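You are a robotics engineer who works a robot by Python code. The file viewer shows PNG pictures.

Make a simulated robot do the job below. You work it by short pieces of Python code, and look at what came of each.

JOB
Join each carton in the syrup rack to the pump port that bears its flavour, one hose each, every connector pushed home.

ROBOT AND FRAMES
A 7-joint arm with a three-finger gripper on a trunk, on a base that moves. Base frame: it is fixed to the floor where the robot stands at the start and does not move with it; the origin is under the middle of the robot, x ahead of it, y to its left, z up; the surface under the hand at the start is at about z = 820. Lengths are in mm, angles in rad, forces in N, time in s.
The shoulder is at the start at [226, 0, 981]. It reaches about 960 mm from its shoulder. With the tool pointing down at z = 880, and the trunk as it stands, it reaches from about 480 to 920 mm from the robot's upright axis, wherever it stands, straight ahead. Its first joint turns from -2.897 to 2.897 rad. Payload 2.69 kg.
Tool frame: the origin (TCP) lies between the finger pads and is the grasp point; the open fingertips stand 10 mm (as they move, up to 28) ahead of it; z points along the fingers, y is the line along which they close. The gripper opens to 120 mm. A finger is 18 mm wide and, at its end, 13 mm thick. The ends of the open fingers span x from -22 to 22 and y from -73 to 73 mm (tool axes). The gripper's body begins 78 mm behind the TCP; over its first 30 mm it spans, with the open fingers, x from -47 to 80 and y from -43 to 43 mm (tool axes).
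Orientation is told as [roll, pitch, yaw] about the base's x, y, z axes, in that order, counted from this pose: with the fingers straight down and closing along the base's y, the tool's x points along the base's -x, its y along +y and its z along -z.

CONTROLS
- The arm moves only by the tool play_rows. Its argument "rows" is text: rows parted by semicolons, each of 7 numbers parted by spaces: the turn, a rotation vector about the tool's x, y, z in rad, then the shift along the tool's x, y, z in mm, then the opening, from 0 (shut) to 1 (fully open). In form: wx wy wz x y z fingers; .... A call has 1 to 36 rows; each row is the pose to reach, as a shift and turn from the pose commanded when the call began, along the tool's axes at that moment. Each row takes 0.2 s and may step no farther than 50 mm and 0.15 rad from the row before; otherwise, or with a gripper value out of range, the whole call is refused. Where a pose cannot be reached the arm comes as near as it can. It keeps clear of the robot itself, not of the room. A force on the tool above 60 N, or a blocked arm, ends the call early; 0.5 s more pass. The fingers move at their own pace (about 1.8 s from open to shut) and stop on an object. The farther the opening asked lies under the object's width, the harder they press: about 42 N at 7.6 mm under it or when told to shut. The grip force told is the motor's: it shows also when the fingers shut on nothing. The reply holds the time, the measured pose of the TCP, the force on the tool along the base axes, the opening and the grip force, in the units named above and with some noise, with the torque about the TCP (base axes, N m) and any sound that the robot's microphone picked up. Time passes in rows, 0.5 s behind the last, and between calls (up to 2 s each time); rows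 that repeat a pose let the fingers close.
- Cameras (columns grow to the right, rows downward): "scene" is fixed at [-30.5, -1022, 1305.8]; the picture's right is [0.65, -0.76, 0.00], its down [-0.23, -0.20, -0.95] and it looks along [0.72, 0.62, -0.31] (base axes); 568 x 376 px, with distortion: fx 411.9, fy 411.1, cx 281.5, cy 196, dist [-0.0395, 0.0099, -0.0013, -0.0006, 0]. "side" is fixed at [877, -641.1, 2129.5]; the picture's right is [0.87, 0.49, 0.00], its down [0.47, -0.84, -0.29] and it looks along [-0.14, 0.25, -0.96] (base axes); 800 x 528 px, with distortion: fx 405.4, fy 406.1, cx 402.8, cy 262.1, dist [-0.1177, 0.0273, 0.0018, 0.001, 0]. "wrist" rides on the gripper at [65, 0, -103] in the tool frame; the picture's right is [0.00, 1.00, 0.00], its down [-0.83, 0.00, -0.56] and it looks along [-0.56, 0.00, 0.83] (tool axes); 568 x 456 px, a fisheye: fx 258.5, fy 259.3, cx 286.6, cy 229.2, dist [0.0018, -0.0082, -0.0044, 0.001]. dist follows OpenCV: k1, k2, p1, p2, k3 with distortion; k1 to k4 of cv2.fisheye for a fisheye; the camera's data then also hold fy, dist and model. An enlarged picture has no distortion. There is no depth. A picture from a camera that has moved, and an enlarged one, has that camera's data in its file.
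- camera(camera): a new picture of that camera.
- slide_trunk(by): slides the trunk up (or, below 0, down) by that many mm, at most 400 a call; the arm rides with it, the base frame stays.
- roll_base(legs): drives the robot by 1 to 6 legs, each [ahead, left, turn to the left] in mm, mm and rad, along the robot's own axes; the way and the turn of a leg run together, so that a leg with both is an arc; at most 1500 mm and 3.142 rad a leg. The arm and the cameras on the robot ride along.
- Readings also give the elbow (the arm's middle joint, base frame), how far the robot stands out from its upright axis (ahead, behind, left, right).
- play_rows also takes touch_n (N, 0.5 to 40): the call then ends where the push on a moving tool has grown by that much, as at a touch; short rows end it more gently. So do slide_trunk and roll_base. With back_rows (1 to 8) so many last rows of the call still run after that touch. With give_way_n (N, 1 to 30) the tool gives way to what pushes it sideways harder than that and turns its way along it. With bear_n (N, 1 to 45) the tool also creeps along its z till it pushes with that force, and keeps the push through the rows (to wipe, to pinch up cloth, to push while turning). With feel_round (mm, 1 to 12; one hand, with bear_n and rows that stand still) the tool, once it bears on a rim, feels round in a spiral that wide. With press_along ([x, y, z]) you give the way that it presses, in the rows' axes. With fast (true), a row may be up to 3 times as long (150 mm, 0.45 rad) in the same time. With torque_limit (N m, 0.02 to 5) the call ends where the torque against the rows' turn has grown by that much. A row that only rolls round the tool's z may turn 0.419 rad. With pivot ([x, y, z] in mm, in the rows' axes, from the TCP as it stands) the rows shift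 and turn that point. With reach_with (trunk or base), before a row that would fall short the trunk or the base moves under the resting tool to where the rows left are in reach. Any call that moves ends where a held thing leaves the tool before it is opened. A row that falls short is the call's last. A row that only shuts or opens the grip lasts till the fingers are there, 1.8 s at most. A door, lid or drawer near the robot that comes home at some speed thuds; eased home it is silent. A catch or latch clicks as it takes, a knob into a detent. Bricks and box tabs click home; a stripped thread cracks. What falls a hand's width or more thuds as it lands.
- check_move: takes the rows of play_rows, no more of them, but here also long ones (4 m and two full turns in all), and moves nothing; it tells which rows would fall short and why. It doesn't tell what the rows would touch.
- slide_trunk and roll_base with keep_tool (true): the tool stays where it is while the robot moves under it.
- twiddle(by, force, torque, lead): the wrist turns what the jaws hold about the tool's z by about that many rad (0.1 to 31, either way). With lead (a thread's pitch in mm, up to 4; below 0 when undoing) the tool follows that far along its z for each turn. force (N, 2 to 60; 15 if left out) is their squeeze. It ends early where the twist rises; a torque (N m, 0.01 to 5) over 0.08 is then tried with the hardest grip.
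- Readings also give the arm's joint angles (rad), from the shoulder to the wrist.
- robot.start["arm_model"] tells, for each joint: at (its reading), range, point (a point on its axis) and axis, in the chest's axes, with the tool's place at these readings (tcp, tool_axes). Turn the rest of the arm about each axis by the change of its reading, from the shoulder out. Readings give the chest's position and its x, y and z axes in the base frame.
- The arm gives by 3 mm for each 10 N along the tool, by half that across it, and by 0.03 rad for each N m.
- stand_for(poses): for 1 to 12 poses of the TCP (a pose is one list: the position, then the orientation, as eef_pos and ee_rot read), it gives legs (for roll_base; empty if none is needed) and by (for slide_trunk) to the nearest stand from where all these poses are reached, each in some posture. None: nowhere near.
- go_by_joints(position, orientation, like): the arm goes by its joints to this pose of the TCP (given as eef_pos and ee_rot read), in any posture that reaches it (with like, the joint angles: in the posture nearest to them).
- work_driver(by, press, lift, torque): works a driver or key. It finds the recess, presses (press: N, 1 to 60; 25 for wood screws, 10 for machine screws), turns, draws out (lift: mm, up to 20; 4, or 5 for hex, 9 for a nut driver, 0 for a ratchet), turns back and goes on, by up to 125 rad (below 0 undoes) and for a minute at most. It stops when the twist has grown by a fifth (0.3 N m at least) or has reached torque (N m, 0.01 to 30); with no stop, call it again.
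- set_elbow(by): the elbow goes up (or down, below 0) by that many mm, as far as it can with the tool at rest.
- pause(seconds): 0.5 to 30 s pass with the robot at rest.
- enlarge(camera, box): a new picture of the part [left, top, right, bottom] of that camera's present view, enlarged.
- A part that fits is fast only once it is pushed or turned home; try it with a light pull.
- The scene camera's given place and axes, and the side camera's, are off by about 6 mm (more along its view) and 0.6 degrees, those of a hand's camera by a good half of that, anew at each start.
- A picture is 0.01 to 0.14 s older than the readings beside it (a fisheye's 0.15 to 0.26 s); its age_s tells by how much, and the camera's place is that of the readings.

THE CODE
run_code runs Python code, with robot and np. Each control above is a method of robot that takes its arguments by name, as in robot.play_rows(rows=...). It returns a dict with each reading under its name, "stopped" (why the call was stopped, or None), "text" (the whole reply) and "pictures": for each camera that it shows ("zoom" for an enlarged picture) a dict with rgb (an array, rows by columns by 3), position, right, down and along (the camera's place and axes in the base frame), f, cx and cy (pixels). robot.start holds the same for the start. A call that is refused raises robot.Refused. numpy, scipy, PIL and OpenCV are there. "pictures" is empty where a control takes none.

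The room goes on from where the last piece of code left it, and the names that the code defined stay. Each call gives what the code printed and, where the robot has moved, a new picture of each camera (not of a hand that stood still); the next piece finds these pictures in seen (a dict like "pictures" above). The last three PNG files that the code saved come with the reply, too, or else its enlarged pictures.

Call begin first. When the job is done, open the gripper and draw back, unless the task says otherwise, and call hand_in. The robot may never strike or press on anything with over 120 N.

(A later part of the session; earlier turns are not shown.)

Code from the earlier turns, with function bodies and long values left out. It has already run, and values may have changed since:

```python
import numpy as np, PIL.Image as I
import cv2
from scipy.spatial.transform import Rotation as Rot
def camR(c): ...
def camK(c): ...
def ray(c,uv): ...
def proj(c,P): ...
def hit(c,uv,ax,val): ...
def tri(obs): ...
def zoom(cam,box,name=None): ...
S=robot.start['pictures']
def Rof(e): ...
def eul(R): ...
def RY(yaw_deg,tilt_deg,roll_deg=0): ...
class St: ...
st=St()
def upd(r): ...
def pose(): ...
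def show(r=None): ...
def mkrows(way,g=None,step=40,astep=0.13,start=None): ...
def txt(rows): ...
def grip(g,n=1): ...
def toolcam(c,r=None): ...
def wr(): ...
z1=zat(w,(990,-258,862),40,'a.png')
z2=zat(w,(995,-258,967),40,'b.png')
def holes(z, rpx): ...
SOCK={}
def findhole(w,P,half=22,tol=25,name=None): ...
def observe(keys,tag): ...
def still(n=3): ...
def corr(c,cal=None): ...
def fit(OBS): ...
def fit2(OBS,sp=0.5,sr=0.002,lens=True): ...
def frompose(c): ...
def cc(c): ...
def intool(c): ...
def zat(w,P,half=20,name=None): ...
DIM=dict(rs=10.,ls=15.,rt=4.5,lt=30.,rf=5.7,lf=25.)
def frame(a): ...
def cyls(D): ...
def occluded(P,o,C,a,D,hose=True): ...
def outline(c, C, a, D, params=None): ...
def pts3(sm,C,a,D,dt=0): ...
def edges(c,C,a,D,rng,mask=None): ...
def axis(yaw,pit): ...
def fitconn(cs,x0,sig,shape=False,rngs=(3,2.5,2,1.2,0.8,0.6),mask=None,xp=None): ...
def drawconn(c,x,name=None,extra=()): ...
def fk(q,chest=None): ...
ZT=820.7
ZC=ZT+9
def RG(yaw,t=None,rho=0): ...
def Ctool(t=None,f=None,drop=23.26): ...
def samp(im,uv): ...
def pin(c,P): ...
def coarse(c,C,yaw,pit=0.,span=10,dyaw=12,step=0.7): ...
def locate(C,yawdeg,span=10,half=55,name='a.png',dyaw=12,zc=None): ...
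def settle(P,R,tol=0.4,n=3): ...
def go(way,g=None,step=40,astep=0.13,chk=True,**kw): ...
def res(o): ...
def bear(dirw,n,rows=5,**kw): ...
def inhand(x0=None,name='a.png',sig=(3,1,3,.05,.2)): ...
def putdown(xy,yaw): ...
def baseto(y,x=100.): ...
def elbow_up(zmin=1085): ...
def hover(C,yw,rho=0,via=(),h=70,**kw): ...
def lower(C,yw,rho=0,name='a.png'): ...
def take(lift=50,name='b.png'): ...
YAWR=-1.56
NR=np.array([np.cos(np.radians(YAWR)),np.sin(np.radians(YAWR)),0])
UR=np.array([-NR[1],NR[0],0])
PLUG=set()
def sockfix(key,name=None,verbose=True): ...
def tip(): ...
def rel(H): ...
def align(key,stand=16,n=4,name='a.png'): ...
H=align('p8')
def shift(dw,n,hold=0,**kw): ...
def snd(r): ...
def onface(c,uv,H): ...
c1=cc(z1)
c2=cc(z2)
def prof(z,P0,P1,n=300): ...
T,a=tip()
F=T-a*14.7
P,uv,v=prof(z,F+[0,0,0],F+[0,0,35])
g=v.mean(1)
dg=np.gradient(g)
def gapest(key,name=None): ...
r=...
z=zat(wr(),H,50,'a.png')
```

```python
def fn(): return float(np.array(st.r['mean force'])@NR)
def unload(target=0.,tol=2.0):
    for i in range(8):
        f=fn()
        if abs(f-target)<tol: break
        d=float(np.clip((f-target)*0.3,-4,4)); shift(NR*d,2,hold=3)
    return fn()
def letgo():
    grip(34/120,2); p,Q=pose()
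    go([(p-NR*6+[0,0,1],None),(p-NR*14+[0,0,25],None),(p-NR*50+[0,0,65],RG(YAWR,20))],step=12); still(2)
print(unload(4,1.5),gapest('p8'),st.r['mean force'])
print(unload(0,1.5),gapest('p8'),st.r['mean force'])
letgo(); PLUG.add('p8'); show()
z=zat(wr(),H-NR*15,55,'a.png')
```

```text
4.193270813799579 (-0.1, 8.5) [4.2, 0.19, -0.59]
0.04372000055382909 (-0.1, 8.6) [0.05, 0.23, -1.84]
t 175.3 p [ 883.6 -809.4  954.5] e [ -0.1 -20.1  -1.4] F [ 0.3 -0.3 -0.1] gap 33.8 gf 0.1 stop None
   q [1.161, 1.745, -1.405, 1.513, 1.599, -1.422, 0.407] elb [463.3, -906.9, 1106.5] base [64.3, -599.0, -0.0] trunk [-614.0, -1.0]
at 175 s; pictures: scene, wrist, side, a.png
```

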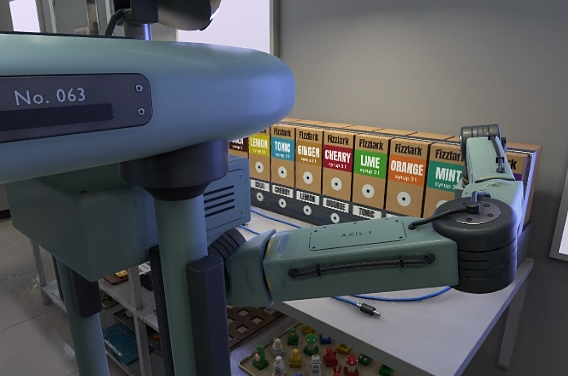

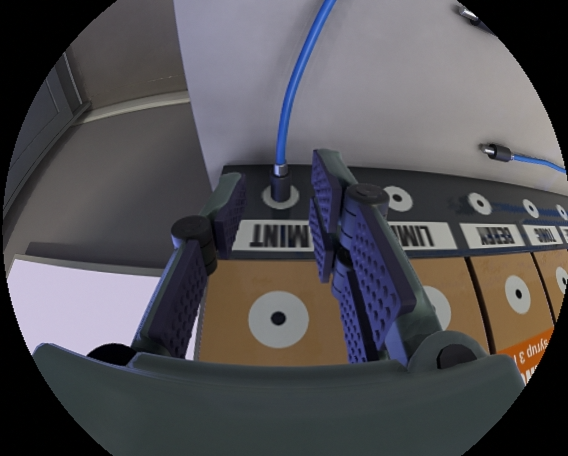

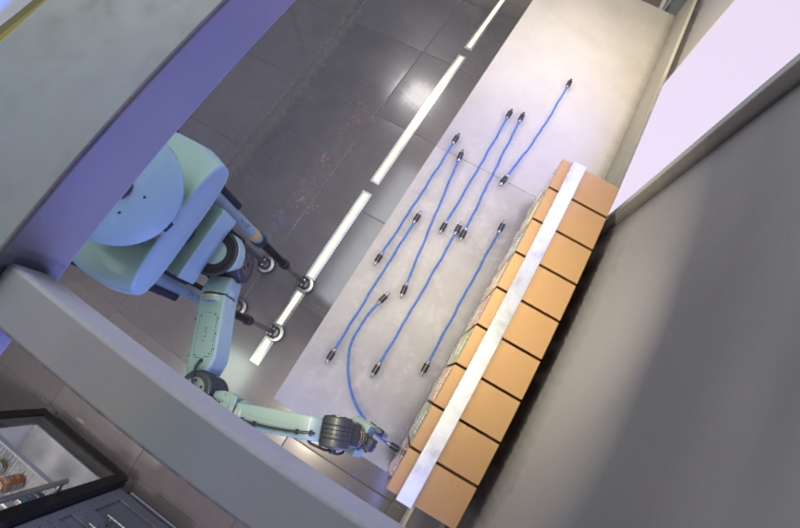

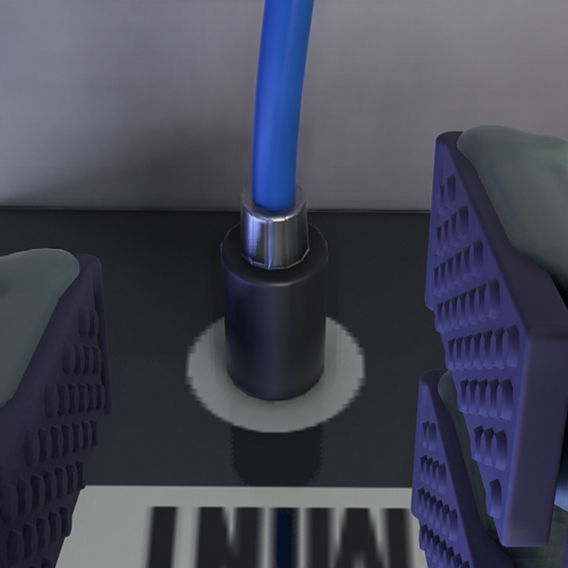

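```python
def push(key,H,fmax=17):
    e=rel(H); heard=[]
    r=shift(NR*(-e[0]+9)-UR*e[1]*0.5-np.array([0,0,e[2]*0.5]),16,touch_n=6); heard+=snd(r)
    r=still(3); e=rel(H); print(' first push',e,r['mean force'],heard)
    if e[0]<3.5: print(' NOT IN THE HOLE'); return False
    for i in range(16):
        r=shift(NR*1.6,1,hold=2); heard+=snd(r); f=fn()
        if f<-8 or heard: print('  ',rel(H),r['mean force'],r['torque'],snd(r),gapest(key))
        if f<-(fmax if heard else fmax+5): break
    g=gapest(key)[0]
    return any('snap' in h for h in heard) and g<0.9
def finish(key,H,name='a.png'):
    f=unload(3.5,1.5); g1=gapest(key); unload(0,1.5); print(' pull %.1f'%f,'gap',g1,gapest(key),st.r['mean force'])
    letgo(); PLUG.add(key); z=zat(wr(),H-NR*15,55,name)
def front(key,stand=45,dz=0):
    R=RG(YAWR); return SOCK[key]-NR*stand-R@(st.C+st.a*DIM['lt'])+[0,0,dz],R
C,yw=hover((785,-645),-91,via=[((820,-720,990),RG(-45))],name='c.png',span=12)
C,yw=lower(C,yw); x=take()
go([((790,-700,950),RG(-80)),((820,-790,1000),RG(-35)),front('c8',45,8)],step=25); still(); show()
x=inhand(name='b.png')
```

```text
conn [ 790.3 -644.8  829.7] yaw -91.0 score 0.93 (86, 0.9186046511627907)
conn [ 788.3 -646.1  829.7] yaw -91.1 score 0.75 (80, 0.75)
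conn [ 789.4 -646.1  829.7] yaw -91.0 score 0.74 (80, 0.625)
conn [ 788.9 -643.1  829.7] yaw -90.9 score 0.74 (80, 0.6)
conn [ 787.8 -645.1  830.5] yaw -91.2 score 0.77 (80, 0.725)
down at [ 789.1 -628.8  853.7] F [-0.05, -0.23, 0.4] conn rel [ 16.3  -0.9 -23.2]
in hand (fwd,left,up) [ 17.   -0.1 -23. ] yaw,pitch [-0.   0.5] (80, 0.925) gap 18.3 gf 38.7
t 191.3 p [ 871.1 -809.9 1005.8] e [ -0.1 -14.9  -2.1] F [ 0.6 -0.6  0. ] gap 18.3 gf 38.9 stop None
   q [1.117, 1.82, -1.349, 1.405, 1.693, -1.581, 0.368] elb [472.1, -892.8, 1135.3] base [64.3, -599.0, -0.0] trunk [-614.0, -1.0]
in hand (fwd,left,up) [ 16.8  -0.3 -22.7] yaw,pitch [-0.6 -0. ] (80, 0.775) gap 18.3 gf 38.9
at 191 s; pictures: scene, wrist, side, c.png, a.png, b.png
```

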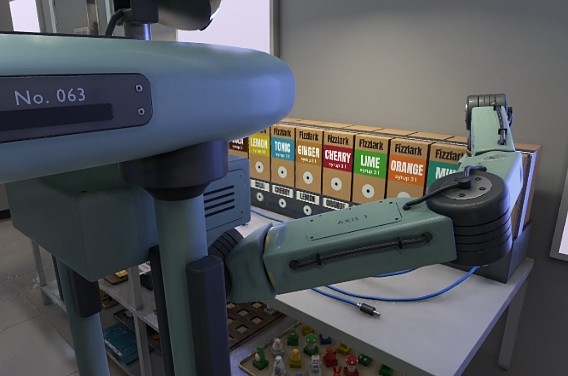

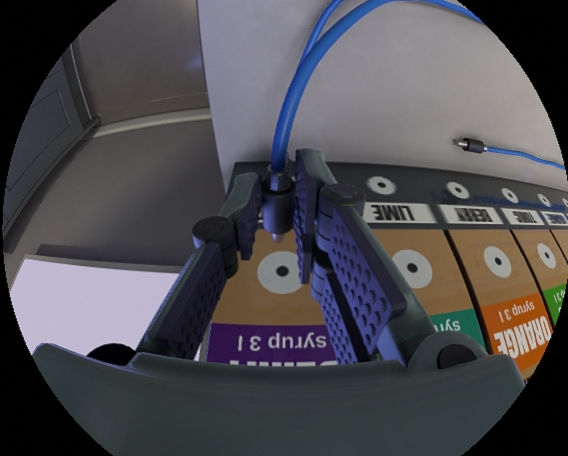

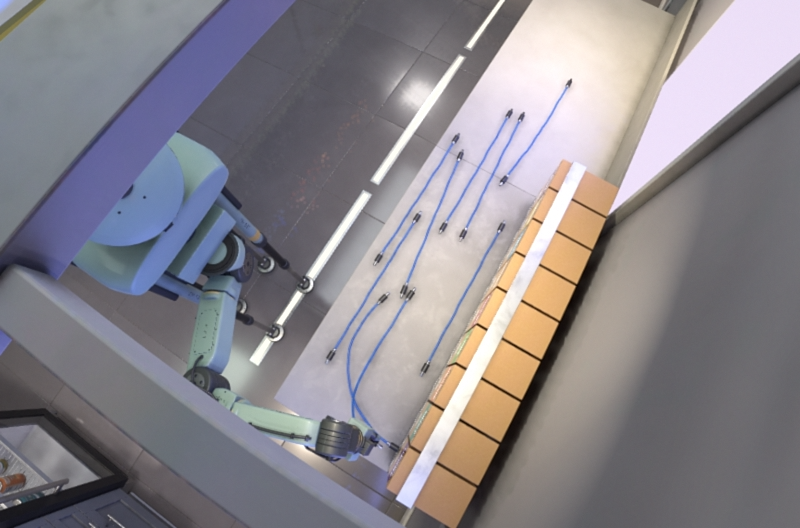

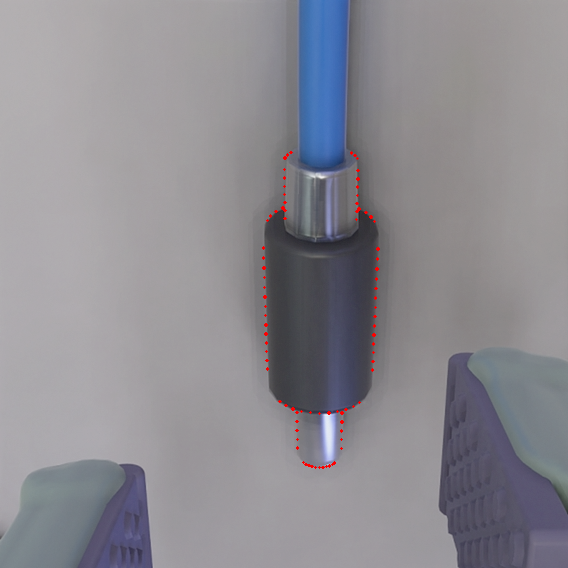

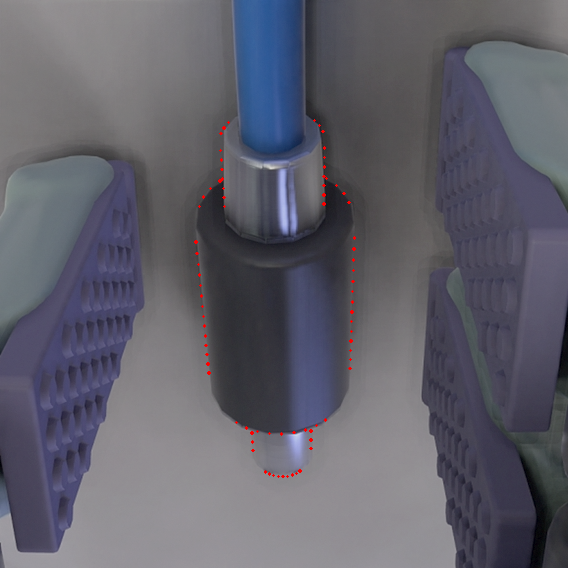

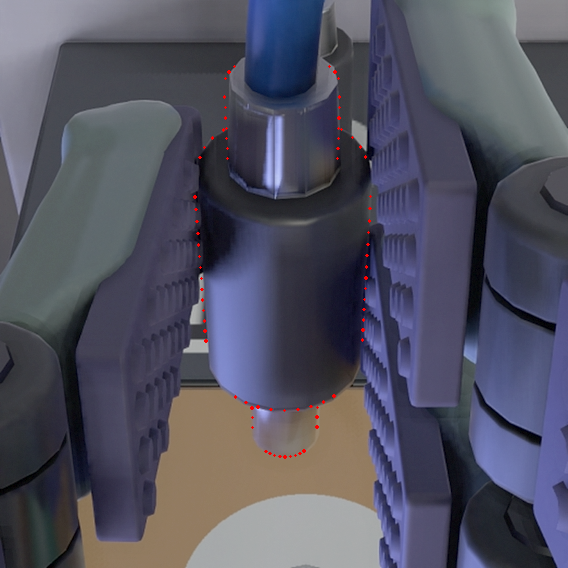

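```python
H=align('c8',name='b.png'); ok=push('c8',H); print(ok)
z=zat(wr(),H,50,'c.png')
if ok: finish('c8',H)
show()
```

```text
seen ['p6', 'p7', 'c7', 'c8'] offset [ 1.6  0.7 -0.1] res 2.4
 tip rel (in,left,up) [-48.1  -1.8   7.2] e [ -0.1 -14.9  -2.1]
 seen ['p6', 'p7', 'c7', 'c8'] offset [ 0.9 -0.1 -0.5] res 1.4
 tip rel (in,left,up) [-15.3   0.3  -0.6] e [  0.4 -15.1  -1. ]
 seen ['p6', 'p7', 'c7', 'c8'] offset [ 0.6 -0.1 -0.7] res 2.3
 tip rel (in,left,up) [-15.6  -0.    0.6] e [ -0.1 -15.   -1.7]
 seen ['p6', 'p7', 'c7', 'c8'] offset [ 1.2 -0.6 -0.8] res 2.0
 tip rel (in,left,up) [-16.3   0.3   0.7] e [ -0.1 -15.   -1.7]
 first push [ 7.9  0.5 -0.3] [-3.23, 1.22, -0.44] []
   [10.5  0.5  0.3] [-9.11, 2.08, -0.07] [0.08, 0.22, 0.07] [] (5.3, 8.4)
   [11.   1.2 -0.8] [-11.48, 2.02, -0.99] [0.03, 0.3, 0.06] [] (4.5, 8.4)
   [13.   0.4  1.6] [-10.02, 2.39, 0.37] [0.06, 0.23, 0.09] [] (2.1, 8.4)
   [14.6  0.9  0.1] [-10.13, 2.34, -0.59] [0.03, 0.24, 0.08] ['heard: snap'] (0.7, 8.4)
   [14.7  1.   0.2] [-12.66, 2.11, -0.96] [0.04, 0.3, 0.04] [] (0.2, 8.5)
   [14.8  0.8  0.3] [-16.85, 3.08, -0.93] [0.05, 0.4, 0.13] [] (0.1, 8.5)
   [14.8  0.8  0.3] [-23.94, 2.57, 0.46] [0.06, 0.43, 0.13] [] (0.1, 8.5)
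True
 pull 4.0 gap (0.5, 8.3) (0.5, 8.4) [0.31, -0.23, 0.37]
t 213.1 p [ 883.5 -810.4 1063.5] e [ -0.2 -20.3  -1.7] F [-0.4  0.4 -0.4] gap 33.6 gf 0.0 stop None
   q [1.101, 1.871, -1.274, 1.354, 1.688, -1.585, 0.349] elb [473.1, -884.1, 1156.7] base [64.3, -599.0, -0.0] trunk [-614.0, -1.0]
at 213 s; pictures: scene, wrist, side, b.png, c.png, a.png
```

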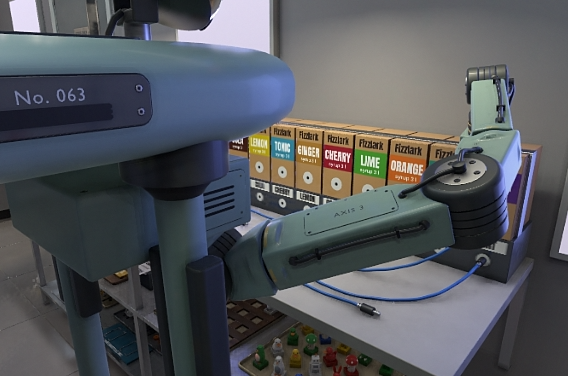

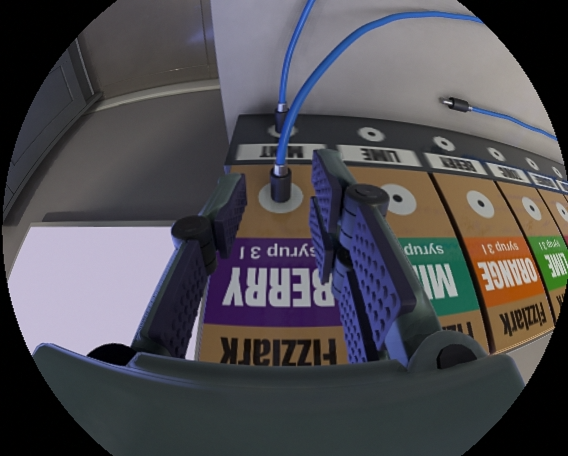

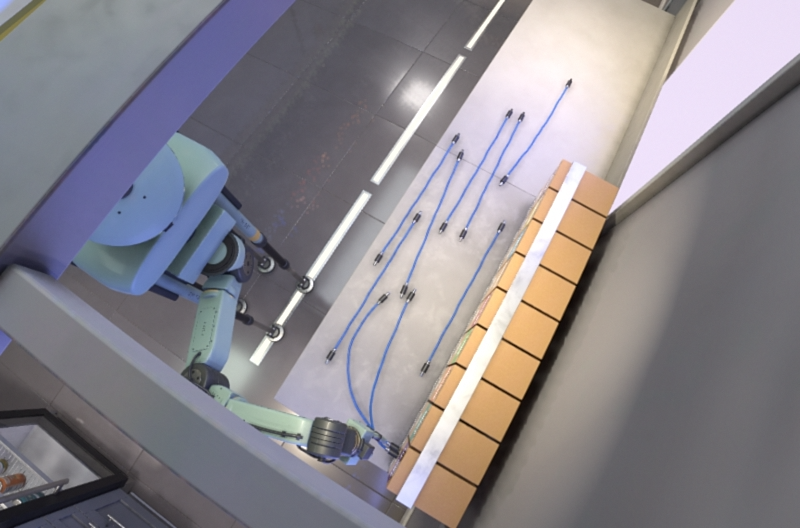

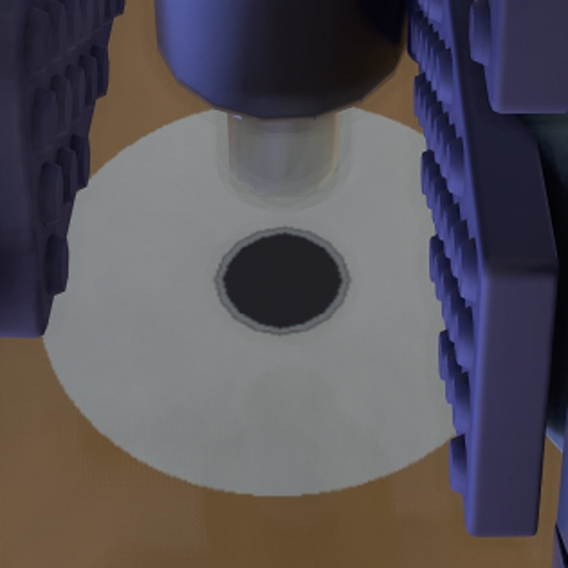

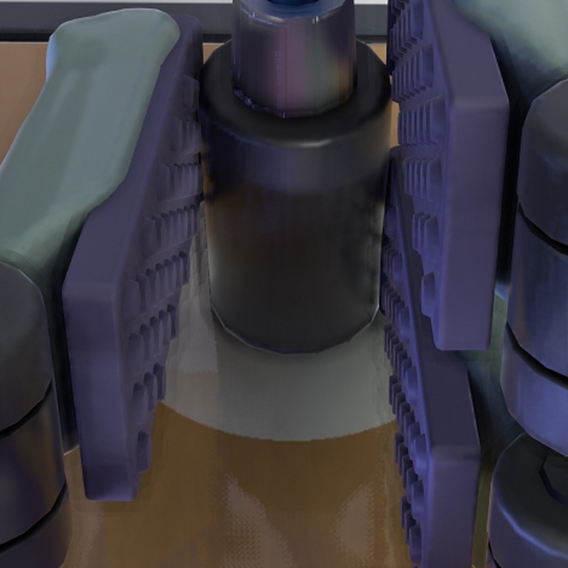

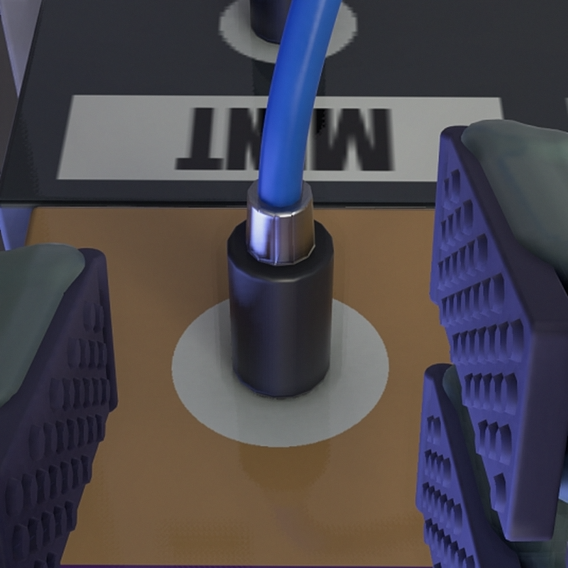

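```python
def sidept(u): return hit(S['side'],u,2,ZC)+[6,0,0]
print(sidept((410,295)),sidept((403,291)),sidept((384,298)))
go([((800,-600,1060),RG(30))]); 
R=RG(85); go([((770,-420,960),R)]); elbow_up(); still(2); show()
w=wr(); z=zat(w,sidept((410,295)),70,'a.png')
```

```text
[ 766.1 -383.3  829.7] [ 739.6 -382.8  829.7] [ 696.8 -433.5  829.7]
t 217.3 p [ 770.1 -420.6  960.1] e [  0.1 -14.8  85.3] F [ 0.8 -0.3 -1.1] gap 33.6 gf 0.1 stop None
   q [0.646, 1.705, -1.288, 1.758, 1.845, -1.576, -0.319] elb [592.3, -782.0, 1095.1] base [64.3, -599.0, -0.0] trunk [-614.0, -1.0]
at 217 s; pictures: scene, wrist, side, a.png
```

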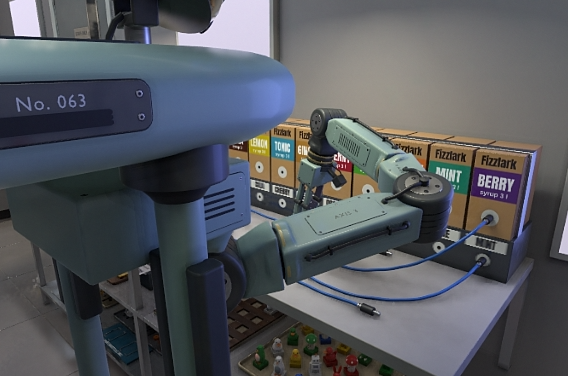

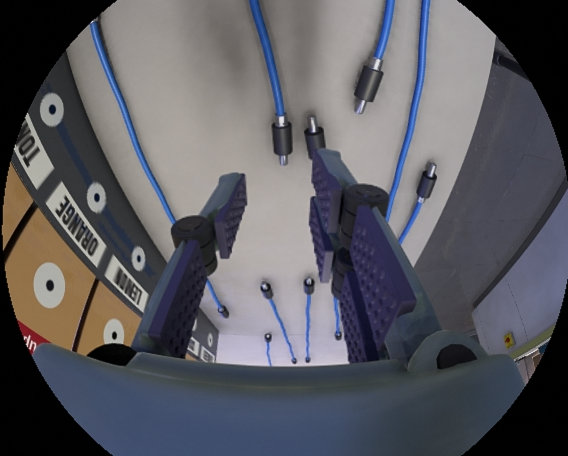

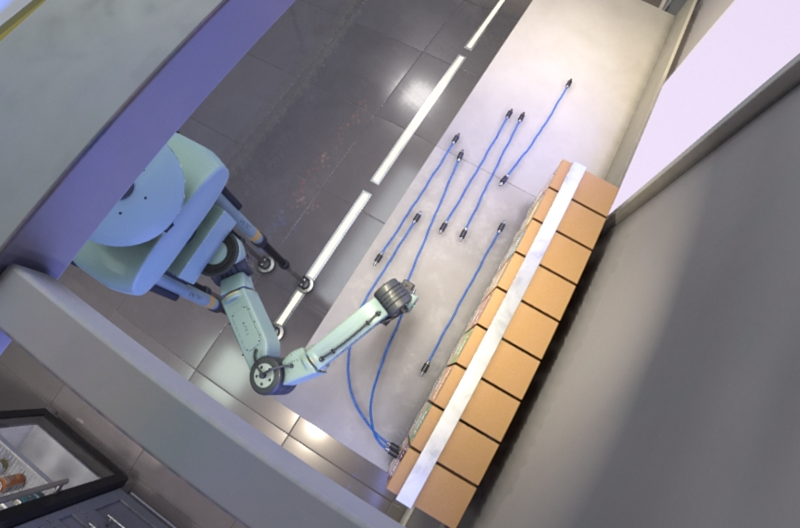

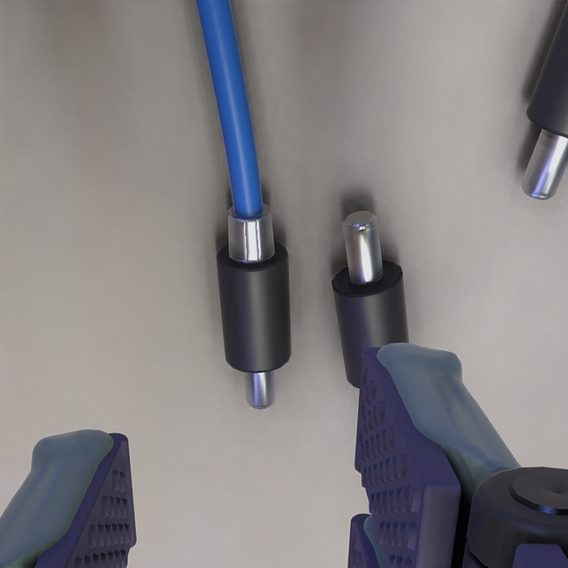

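```python
C,yw=locate(hit(z,(254,305),2,ZC),86,name='a.png')
def nudge(C,yw,d,back=48,side=0,gap=26):
    a=axis(np.radians(yw),0); l=np.array([-a[1],a[0],0]); R=RG(yw,0); P=C-a*back+l*side; P[2]=ZT+27.5
    go([(P+[0,0,50],R)],g=gap/120); still(2); go([(P+[0,0,5],R)],step=12); still(2)
    r=bear([0,0,-1],2.5,rows=6); print('down',pose()[0],r['mean force']); shift([0,0,1.5],1,hold=1)
    grip(9.5/120,2); r=shift(np.array(d,float),int(np.linalg.norm(d)/6)+1,hold=1); print(r['force'],r['stopped'])
    grip(gap/120,2); shift([0,0,60],4)
nudge(C,yw,[32,-3,0],side=-2)
C,yw=hover(C+[30,-3,0],yw,name='b.png',span=14,dyaw=24); show()
```

```text
conn [ 772.5 -387.4  829.7] yaw 88.3 score 0.90 (88, 0.9204545454545454)
down [ 771.5 -435.4  848.3] [0.14, 0.13, 0.01]
[-0.5, 0.3, 0.1] None
conn [ 799.2 -389.8  829.7] yaw 89.5 score 0.90 (88, 0.9886363636363636)
t 229.8 p [ 801.3 -407.6  921.8] e [ -0.1 -14.7  88.1] F [-0.1 -0.4 -0.4] gap 33.8 gf 0.0 stop None
   q [0.602, 1.836, -1.522, 1.656, 1.957, -1.368, -0.483] elb [599.1, -764.5, 1130.7] base [64.3, -599.0, -0.0] trunk [-614.0, -1.0]
at 230 s; pictures: scene, wrist, side, a.png, b.png
```

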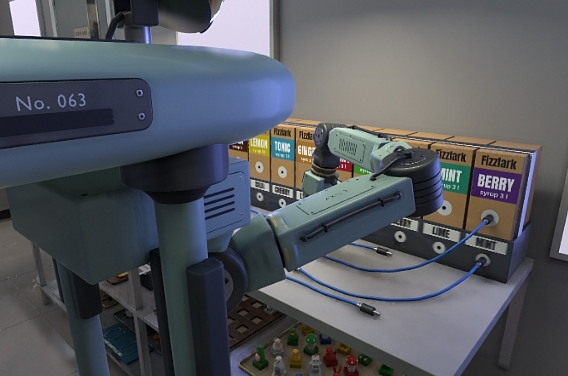

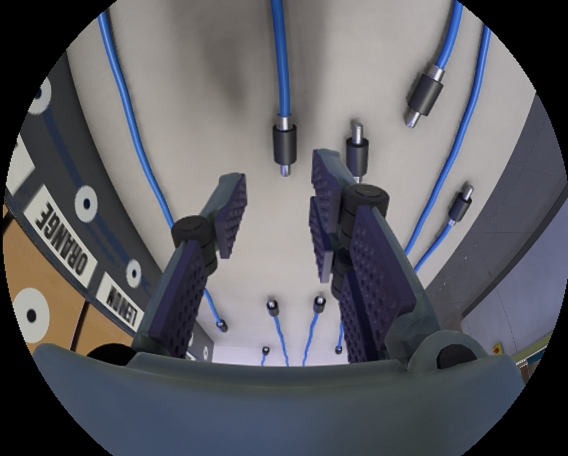

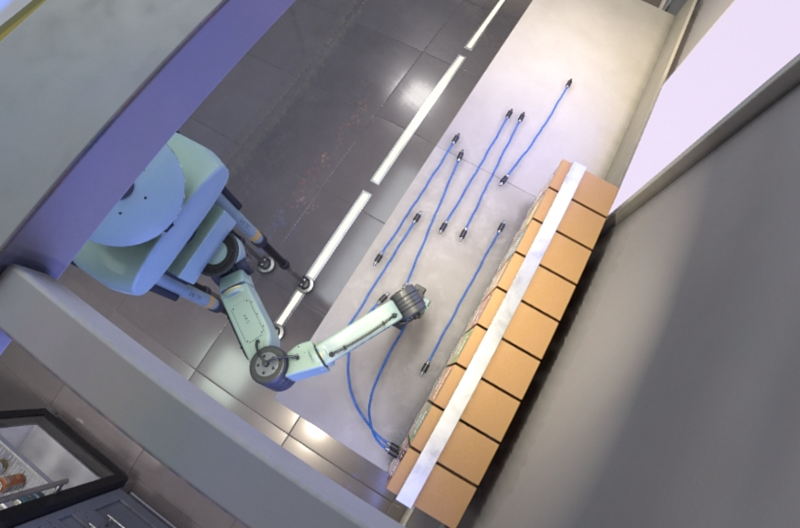

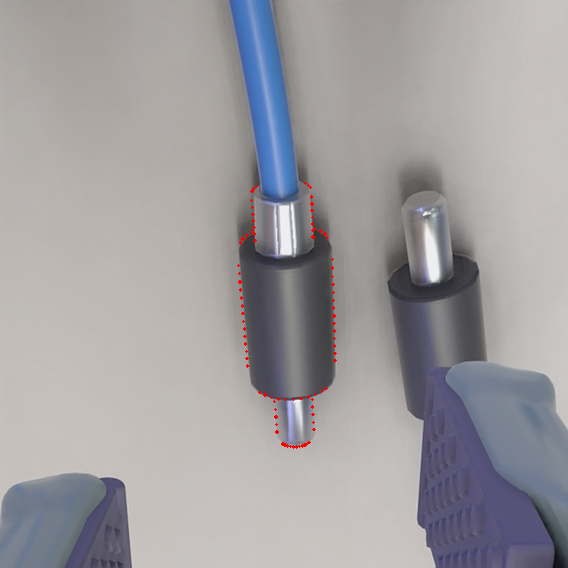

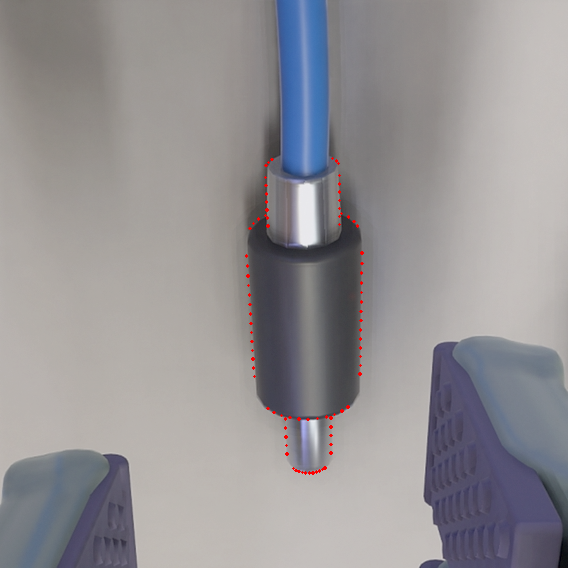

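```python
C,yw=lower(C,yw); x=take()
go([((825,-470,915),RG(60)),((855,-550,910),RG(25)),front('p6',45,10)],step=25); still(); show(); print(st.r['mean force'])
x=inhand(name='b.png')
```

```text
conn [ 799.7 -390.5  829.7] yaw 89.6 score 0.86 (80, 0.7875)
conn [ 797.9 -389.7  829.7] yaw 89.5 score 0.88 (80, 0.9625)
conn [ 798.7 -389.3  829.7] yaw 90.0 score 0.90 (80, 0.9875)
conn [ 798.1 -389.9  831. ] yaw 89.6 score 0.88 (80, 0.95)
down at [ 798.2 -405.4  854.2] F [0.17, 0.04, 1.1] conn rel [ 15.5   0.3 -23.2]
in hand (fwd,left,up) [ 15.8  -0.2 -23. ] yaw,pitch [-0.1 -0.5] (80, 0.925) gap 17.8 gf 31.4
t 241.7 p [ 878.  -589.3  902.2] e [  0.1 -15.1  -1.5] F [ 0.9  0.2 -0.7] gap 17.8 gf 31.7 stop None
   q [0.833, 1.904, -1.642, 1.67, 1.695, -1.297, 0.874] elb [546.8, -828.2, 1151.7] base [64.3, -599.0, -0.0] trunk [-614.0, -1.0]
[-0.14, 0.12, -0.39]
in hand (fwd,left,up) [ 16.2  -0.2 -23.6] yaw,pitch [0.3 0. ] (80, 0.875) gap 17.8 gf 31.7
at 242 s; pictures: scene, wrist, side, a.png, b.png
```

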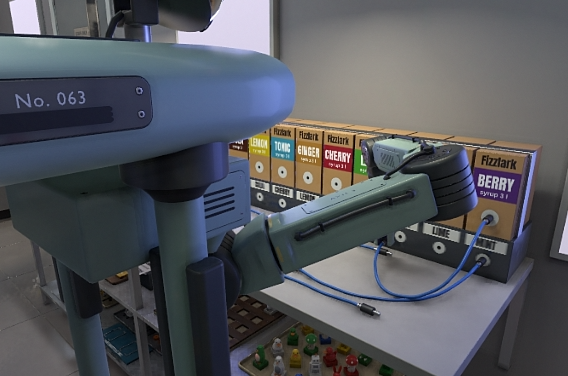

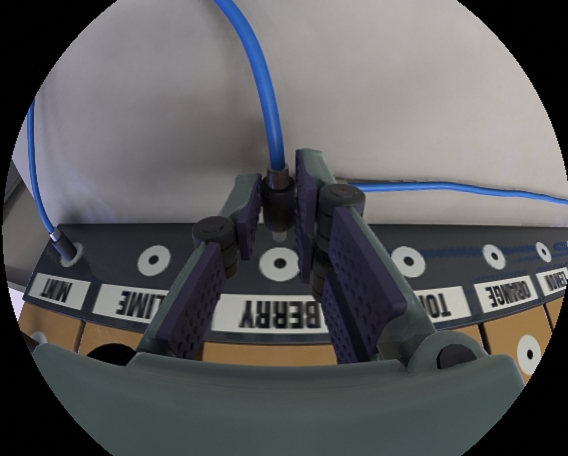

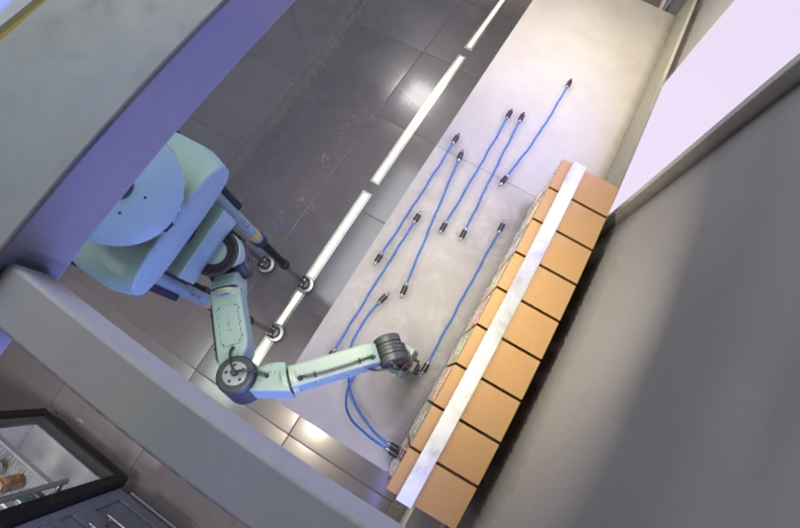

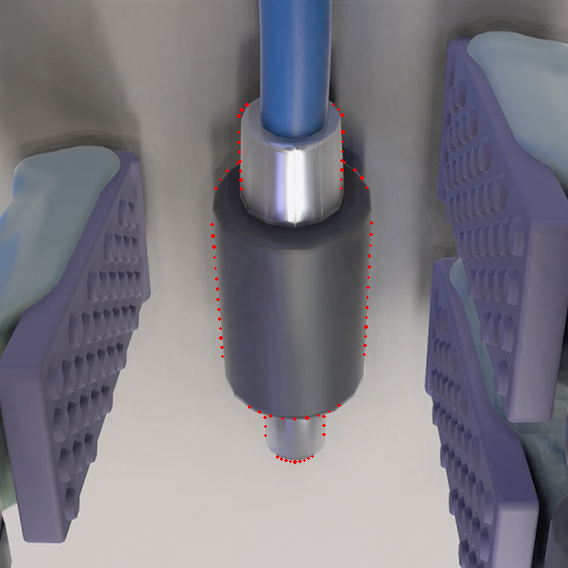

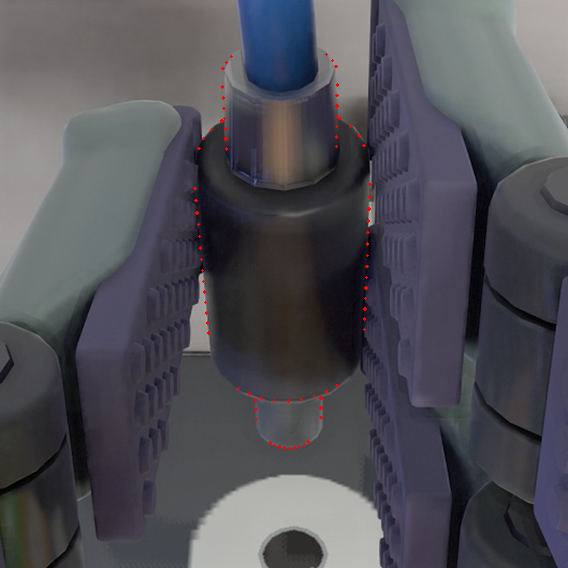

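```python
def plug(key):
    H=align(key,name='b.png'); ok=push(key,H,fmax=15); print('home',ok)
    z=zat(wr(),H,50,'c.png'); st.H=H
    if ok: finish(key,H)
    show(); return ok
plug('p6')
```

```text
seen ['p5', 'p6', 'p7'] offset [0.1 0.6 0.9] res 1.1
 tip rel (in,left,up) [-46.2   0.2  11.8] e [  0.1 -15.1  -1.5]
 seen ['p5', 'p6', 'p7'] offset [ 0.9  0.6 -0.2] res 1.2
 tip rel (in,left,up) [-15.7  -0.4  -0.3] e [  0.  -15.1  -1.5]
 first push [ 8.1  0.1 -1.5] [-3.27, 1.11, -2.23] []
   [ 8.3 -1.2 -1.4] [-7.97, 2.03, -1.81] [0.07, 0.24, 0.07] [] (4.9, 8.5)
   [11.9 -0.6 -1.1] [-11.02, 1.41, -1.67] [0.07, 0.3, 0.04] [] (4.1, 8.5)
   [13.8 -0.7 -1. ] [-10.6, 1.24, -0.26] [0.06, 0.24, 0.04] ['heard: snap'] (1.3, 8.5)
   [15.1 -0.4 -1.2] [-9.97, 1.16, -0.58] [0.03, 0.23, 0.05] [] (-0.3, 8.5)
   [15.1 -0.6 -1.2] [-14.48, 0.91, 0.3] [0.05, 0.27, 0.04] [] (-0.3, 8.5)
   [15.1 -0.4 -1.2] [-18.41, 0.54, 0.11] [0.03, 0.35, -0.01] [] (-0.3, 8.6)
home True
 pull 2.4 gap (-0.2, 8.4) (-0.2, 8.5) [-1.38, 1.97, 0.0]
t 262.9 p [ 889.8 -590.7  954.3] e [ -0.1 -20.4  -1.7] F [ 0.4 -0.5  0.7] gap 34.0 gf 0.1 stop None
   q [0.852, 1.916, -1.531, 1.663, 1.644, -1.347, 0.881] elb [537.9, -829.2, 1159.1] base [64.3, -599.0, -0.0] trunk [-614.0, -1.0]
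at 263 s; pictures: scene, wrist, side, b.png, c.png, a.png
```

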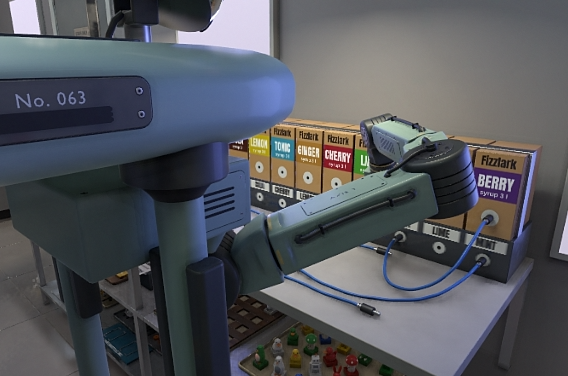

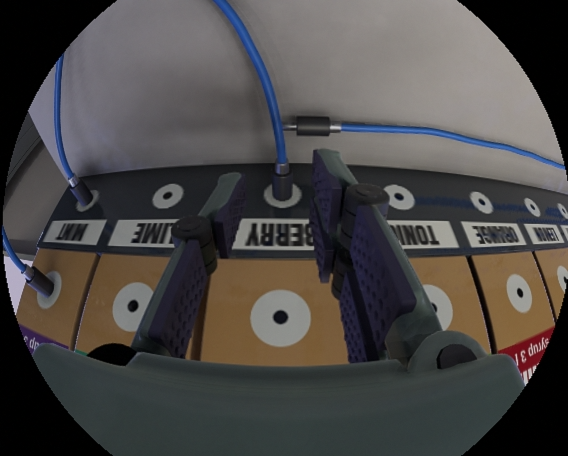

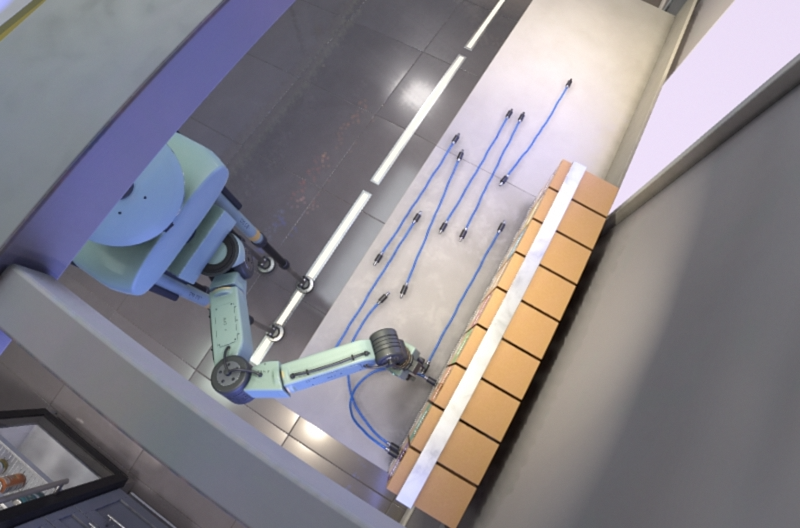

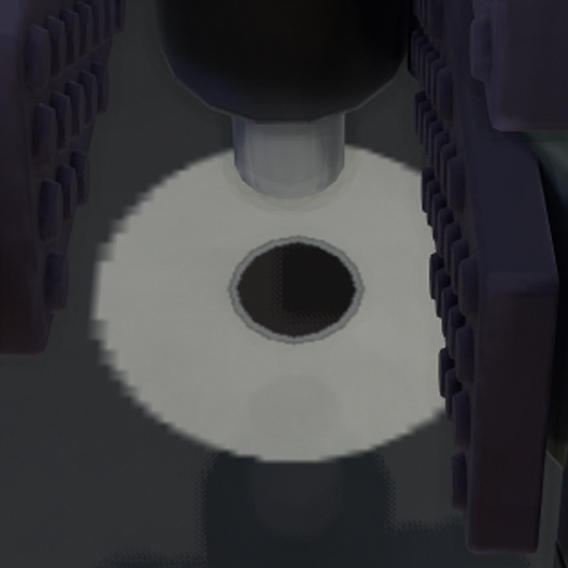

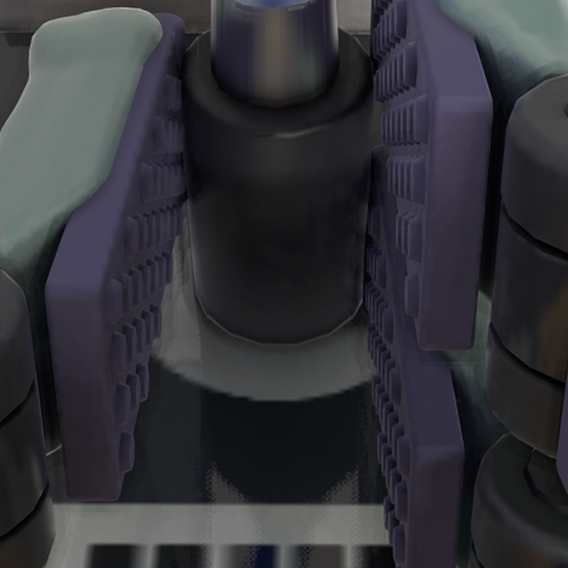

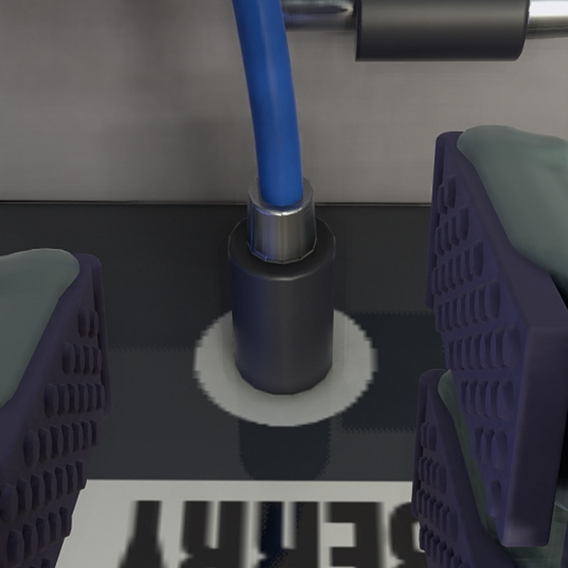

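```python
C=np.array([921.5,-566.5,ZC]); R=RG(-91,rho=6); Pg=C-R@Ctool()
go([((860,-560,990),RG(-30)),((870,-530,970),RG(-91,rho=6)),(Pg+[0,15,75],R)],step=25); elbow_up(); still(2); show()
C,yw=locate(C,-91,name='a.png')
q=st.r['joint angles']; print(fk(q)[2][5])
z=zoom('side',[380,300,480,400],'b.png')
```

```text
t 267.0 p [ 920.1 -537.   927.6] e [  6.  -14.9 -92.7] F [-0.7  0.5  0.2] gap 34.0 gf 0.2 stop None
   q [0.419, 1.859, -1.663, 1.215, 1.618, -1.703, 2.372] elb [621.4, -707.6, 1136.2] base [64.3, -599.0, -0.0] trunk [-614.0, -1.0]
conn [ 920.5 -567.5  829.7] yaw -90.8 score 0.90 (86, 0.9302325581395349)
[ 899.2 -475.2 1154.2]
at 267 s; pictures: scene, wrist, side, a.png, b.png
```

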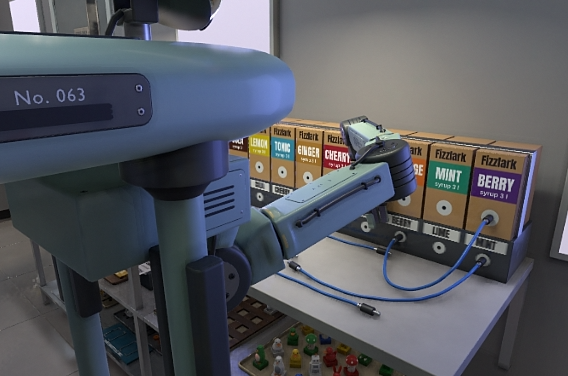

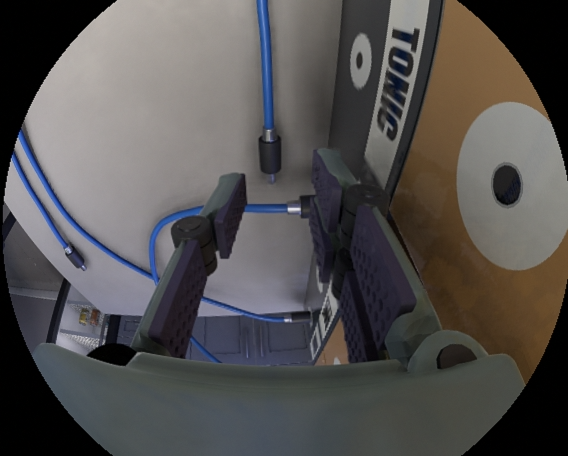

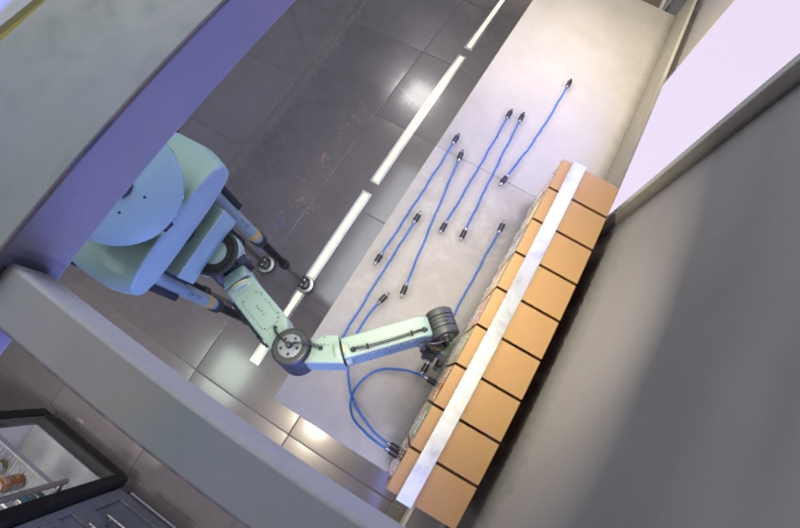

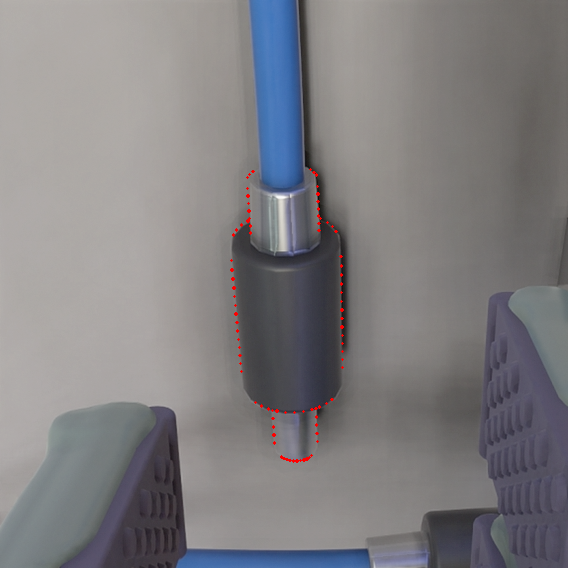

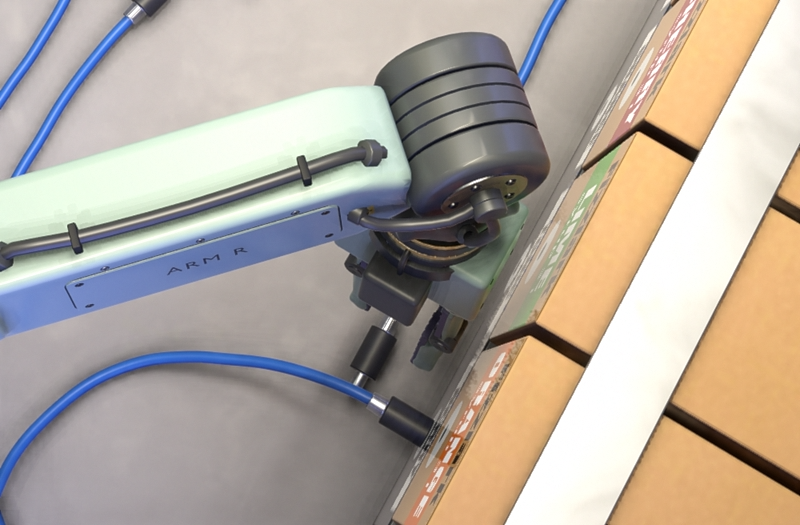

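```python
def lower(C,yw,rho=0,name='a.png',back=0):
    R=RG(yw,rho=rho); Pg=C-R@Ctool(); b=-axis(np.radians(yw),0)*back
    go([(Pg+b+[0,0,25],R),(Pg+b+[0,0,6],R)]+([(Pg+[0,0,5],R)] if back else []),step=12); still(2)
    for i in range(4):
        C,yw=locate(C,yw,span=4,half=60,dyaw=3,name=name)
        R=RG(yw,rho=rho); Pg=C-R@Ctool(); p,Q=pose(); e=Rot.from_euler('z',yw,degrees=True).inv().apply(Pg-p)
        if abs(e[0])<0.9 and abs(e[1])<2: break
        if i==3: break
        rows=mkrows([(Pg+[0,0,3.5],R)]); upd(robot.play_rows(rows=txt(rows+rows[-1:]*2)))
    for i in range(3):
        bear([0,0,-1],3,rows=6); r=still(3)
        if r['mean force'][2]>1.2: break
    p,Q=pose(); C,yw=locate(C,yw,span=3,half=60,dyaw=3,name=name,zc=p[2]-23.2)
    e=Rot.from_euler('z',yw,degrees=True).inv().apply(C-p)
    print('down at',p,'F',r['mean force'],'conn rel',e)
    assert abs(p[2]-853)<2.6 and 13.8<e[0]<18.2, 'check the pick'
    return C,yw
C,yw=lower(C,yw,rho=6,back=14)
grip(0.05,2); p,Q=pose(); go([(p+[0,0,4],None),(p+[-8,22,8],None),(p+[-25,25,50],None)],step=10); still(2); x=inhand(name='b.png')
go([((865,-540,950),RG(-65)),((850,-580,1000),RG(-25)),front('c6',45,8)],step=25); still(); show()
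x=inhand(name='b.png')
```

```text
conn [ 921.5 -566.1  829.7] yaw -91.0 score 0.73 (80, 0.7125)
conn [ 920.3 -566.5  829.8] yaw -90.9 score 0.74 (80, 0.775)
down at [ 918.1 -550.3  853. ] F [0.09, 0.24, 2.7] conn rel [ 16.2   2.5 -23.2]
in hand (fwd,left,up) [ 16.3  -0.2 -22.2] yaw,pitch [-0.1 -0.1] (80, 0.85) gap 17.9 gf 42.0
t 279.7 p [ 878.4 -590.3 1005.9] e [ -0.2 -15.   -1.8] F [-0.7 -0.5 -0.2] gap 17.9 gf 41.6 stop None
   q [0.803, 1.864, -1.361, 1.553, 1.67, -1.6, 0.822] elb [551.8, -820.7, 1148.0] base [64.3, -599.0, -0.0] trunk [-614.0, -1.0]
in hand (fwd,left,up) [ 16.4  -0.1 -22.2] yaw,pitch [-0.9 -0.1] (80, 0.875) gap 17.9 gf 41.6
at 280 s; pictures: scene, wrist, side, a.png, b.png
```

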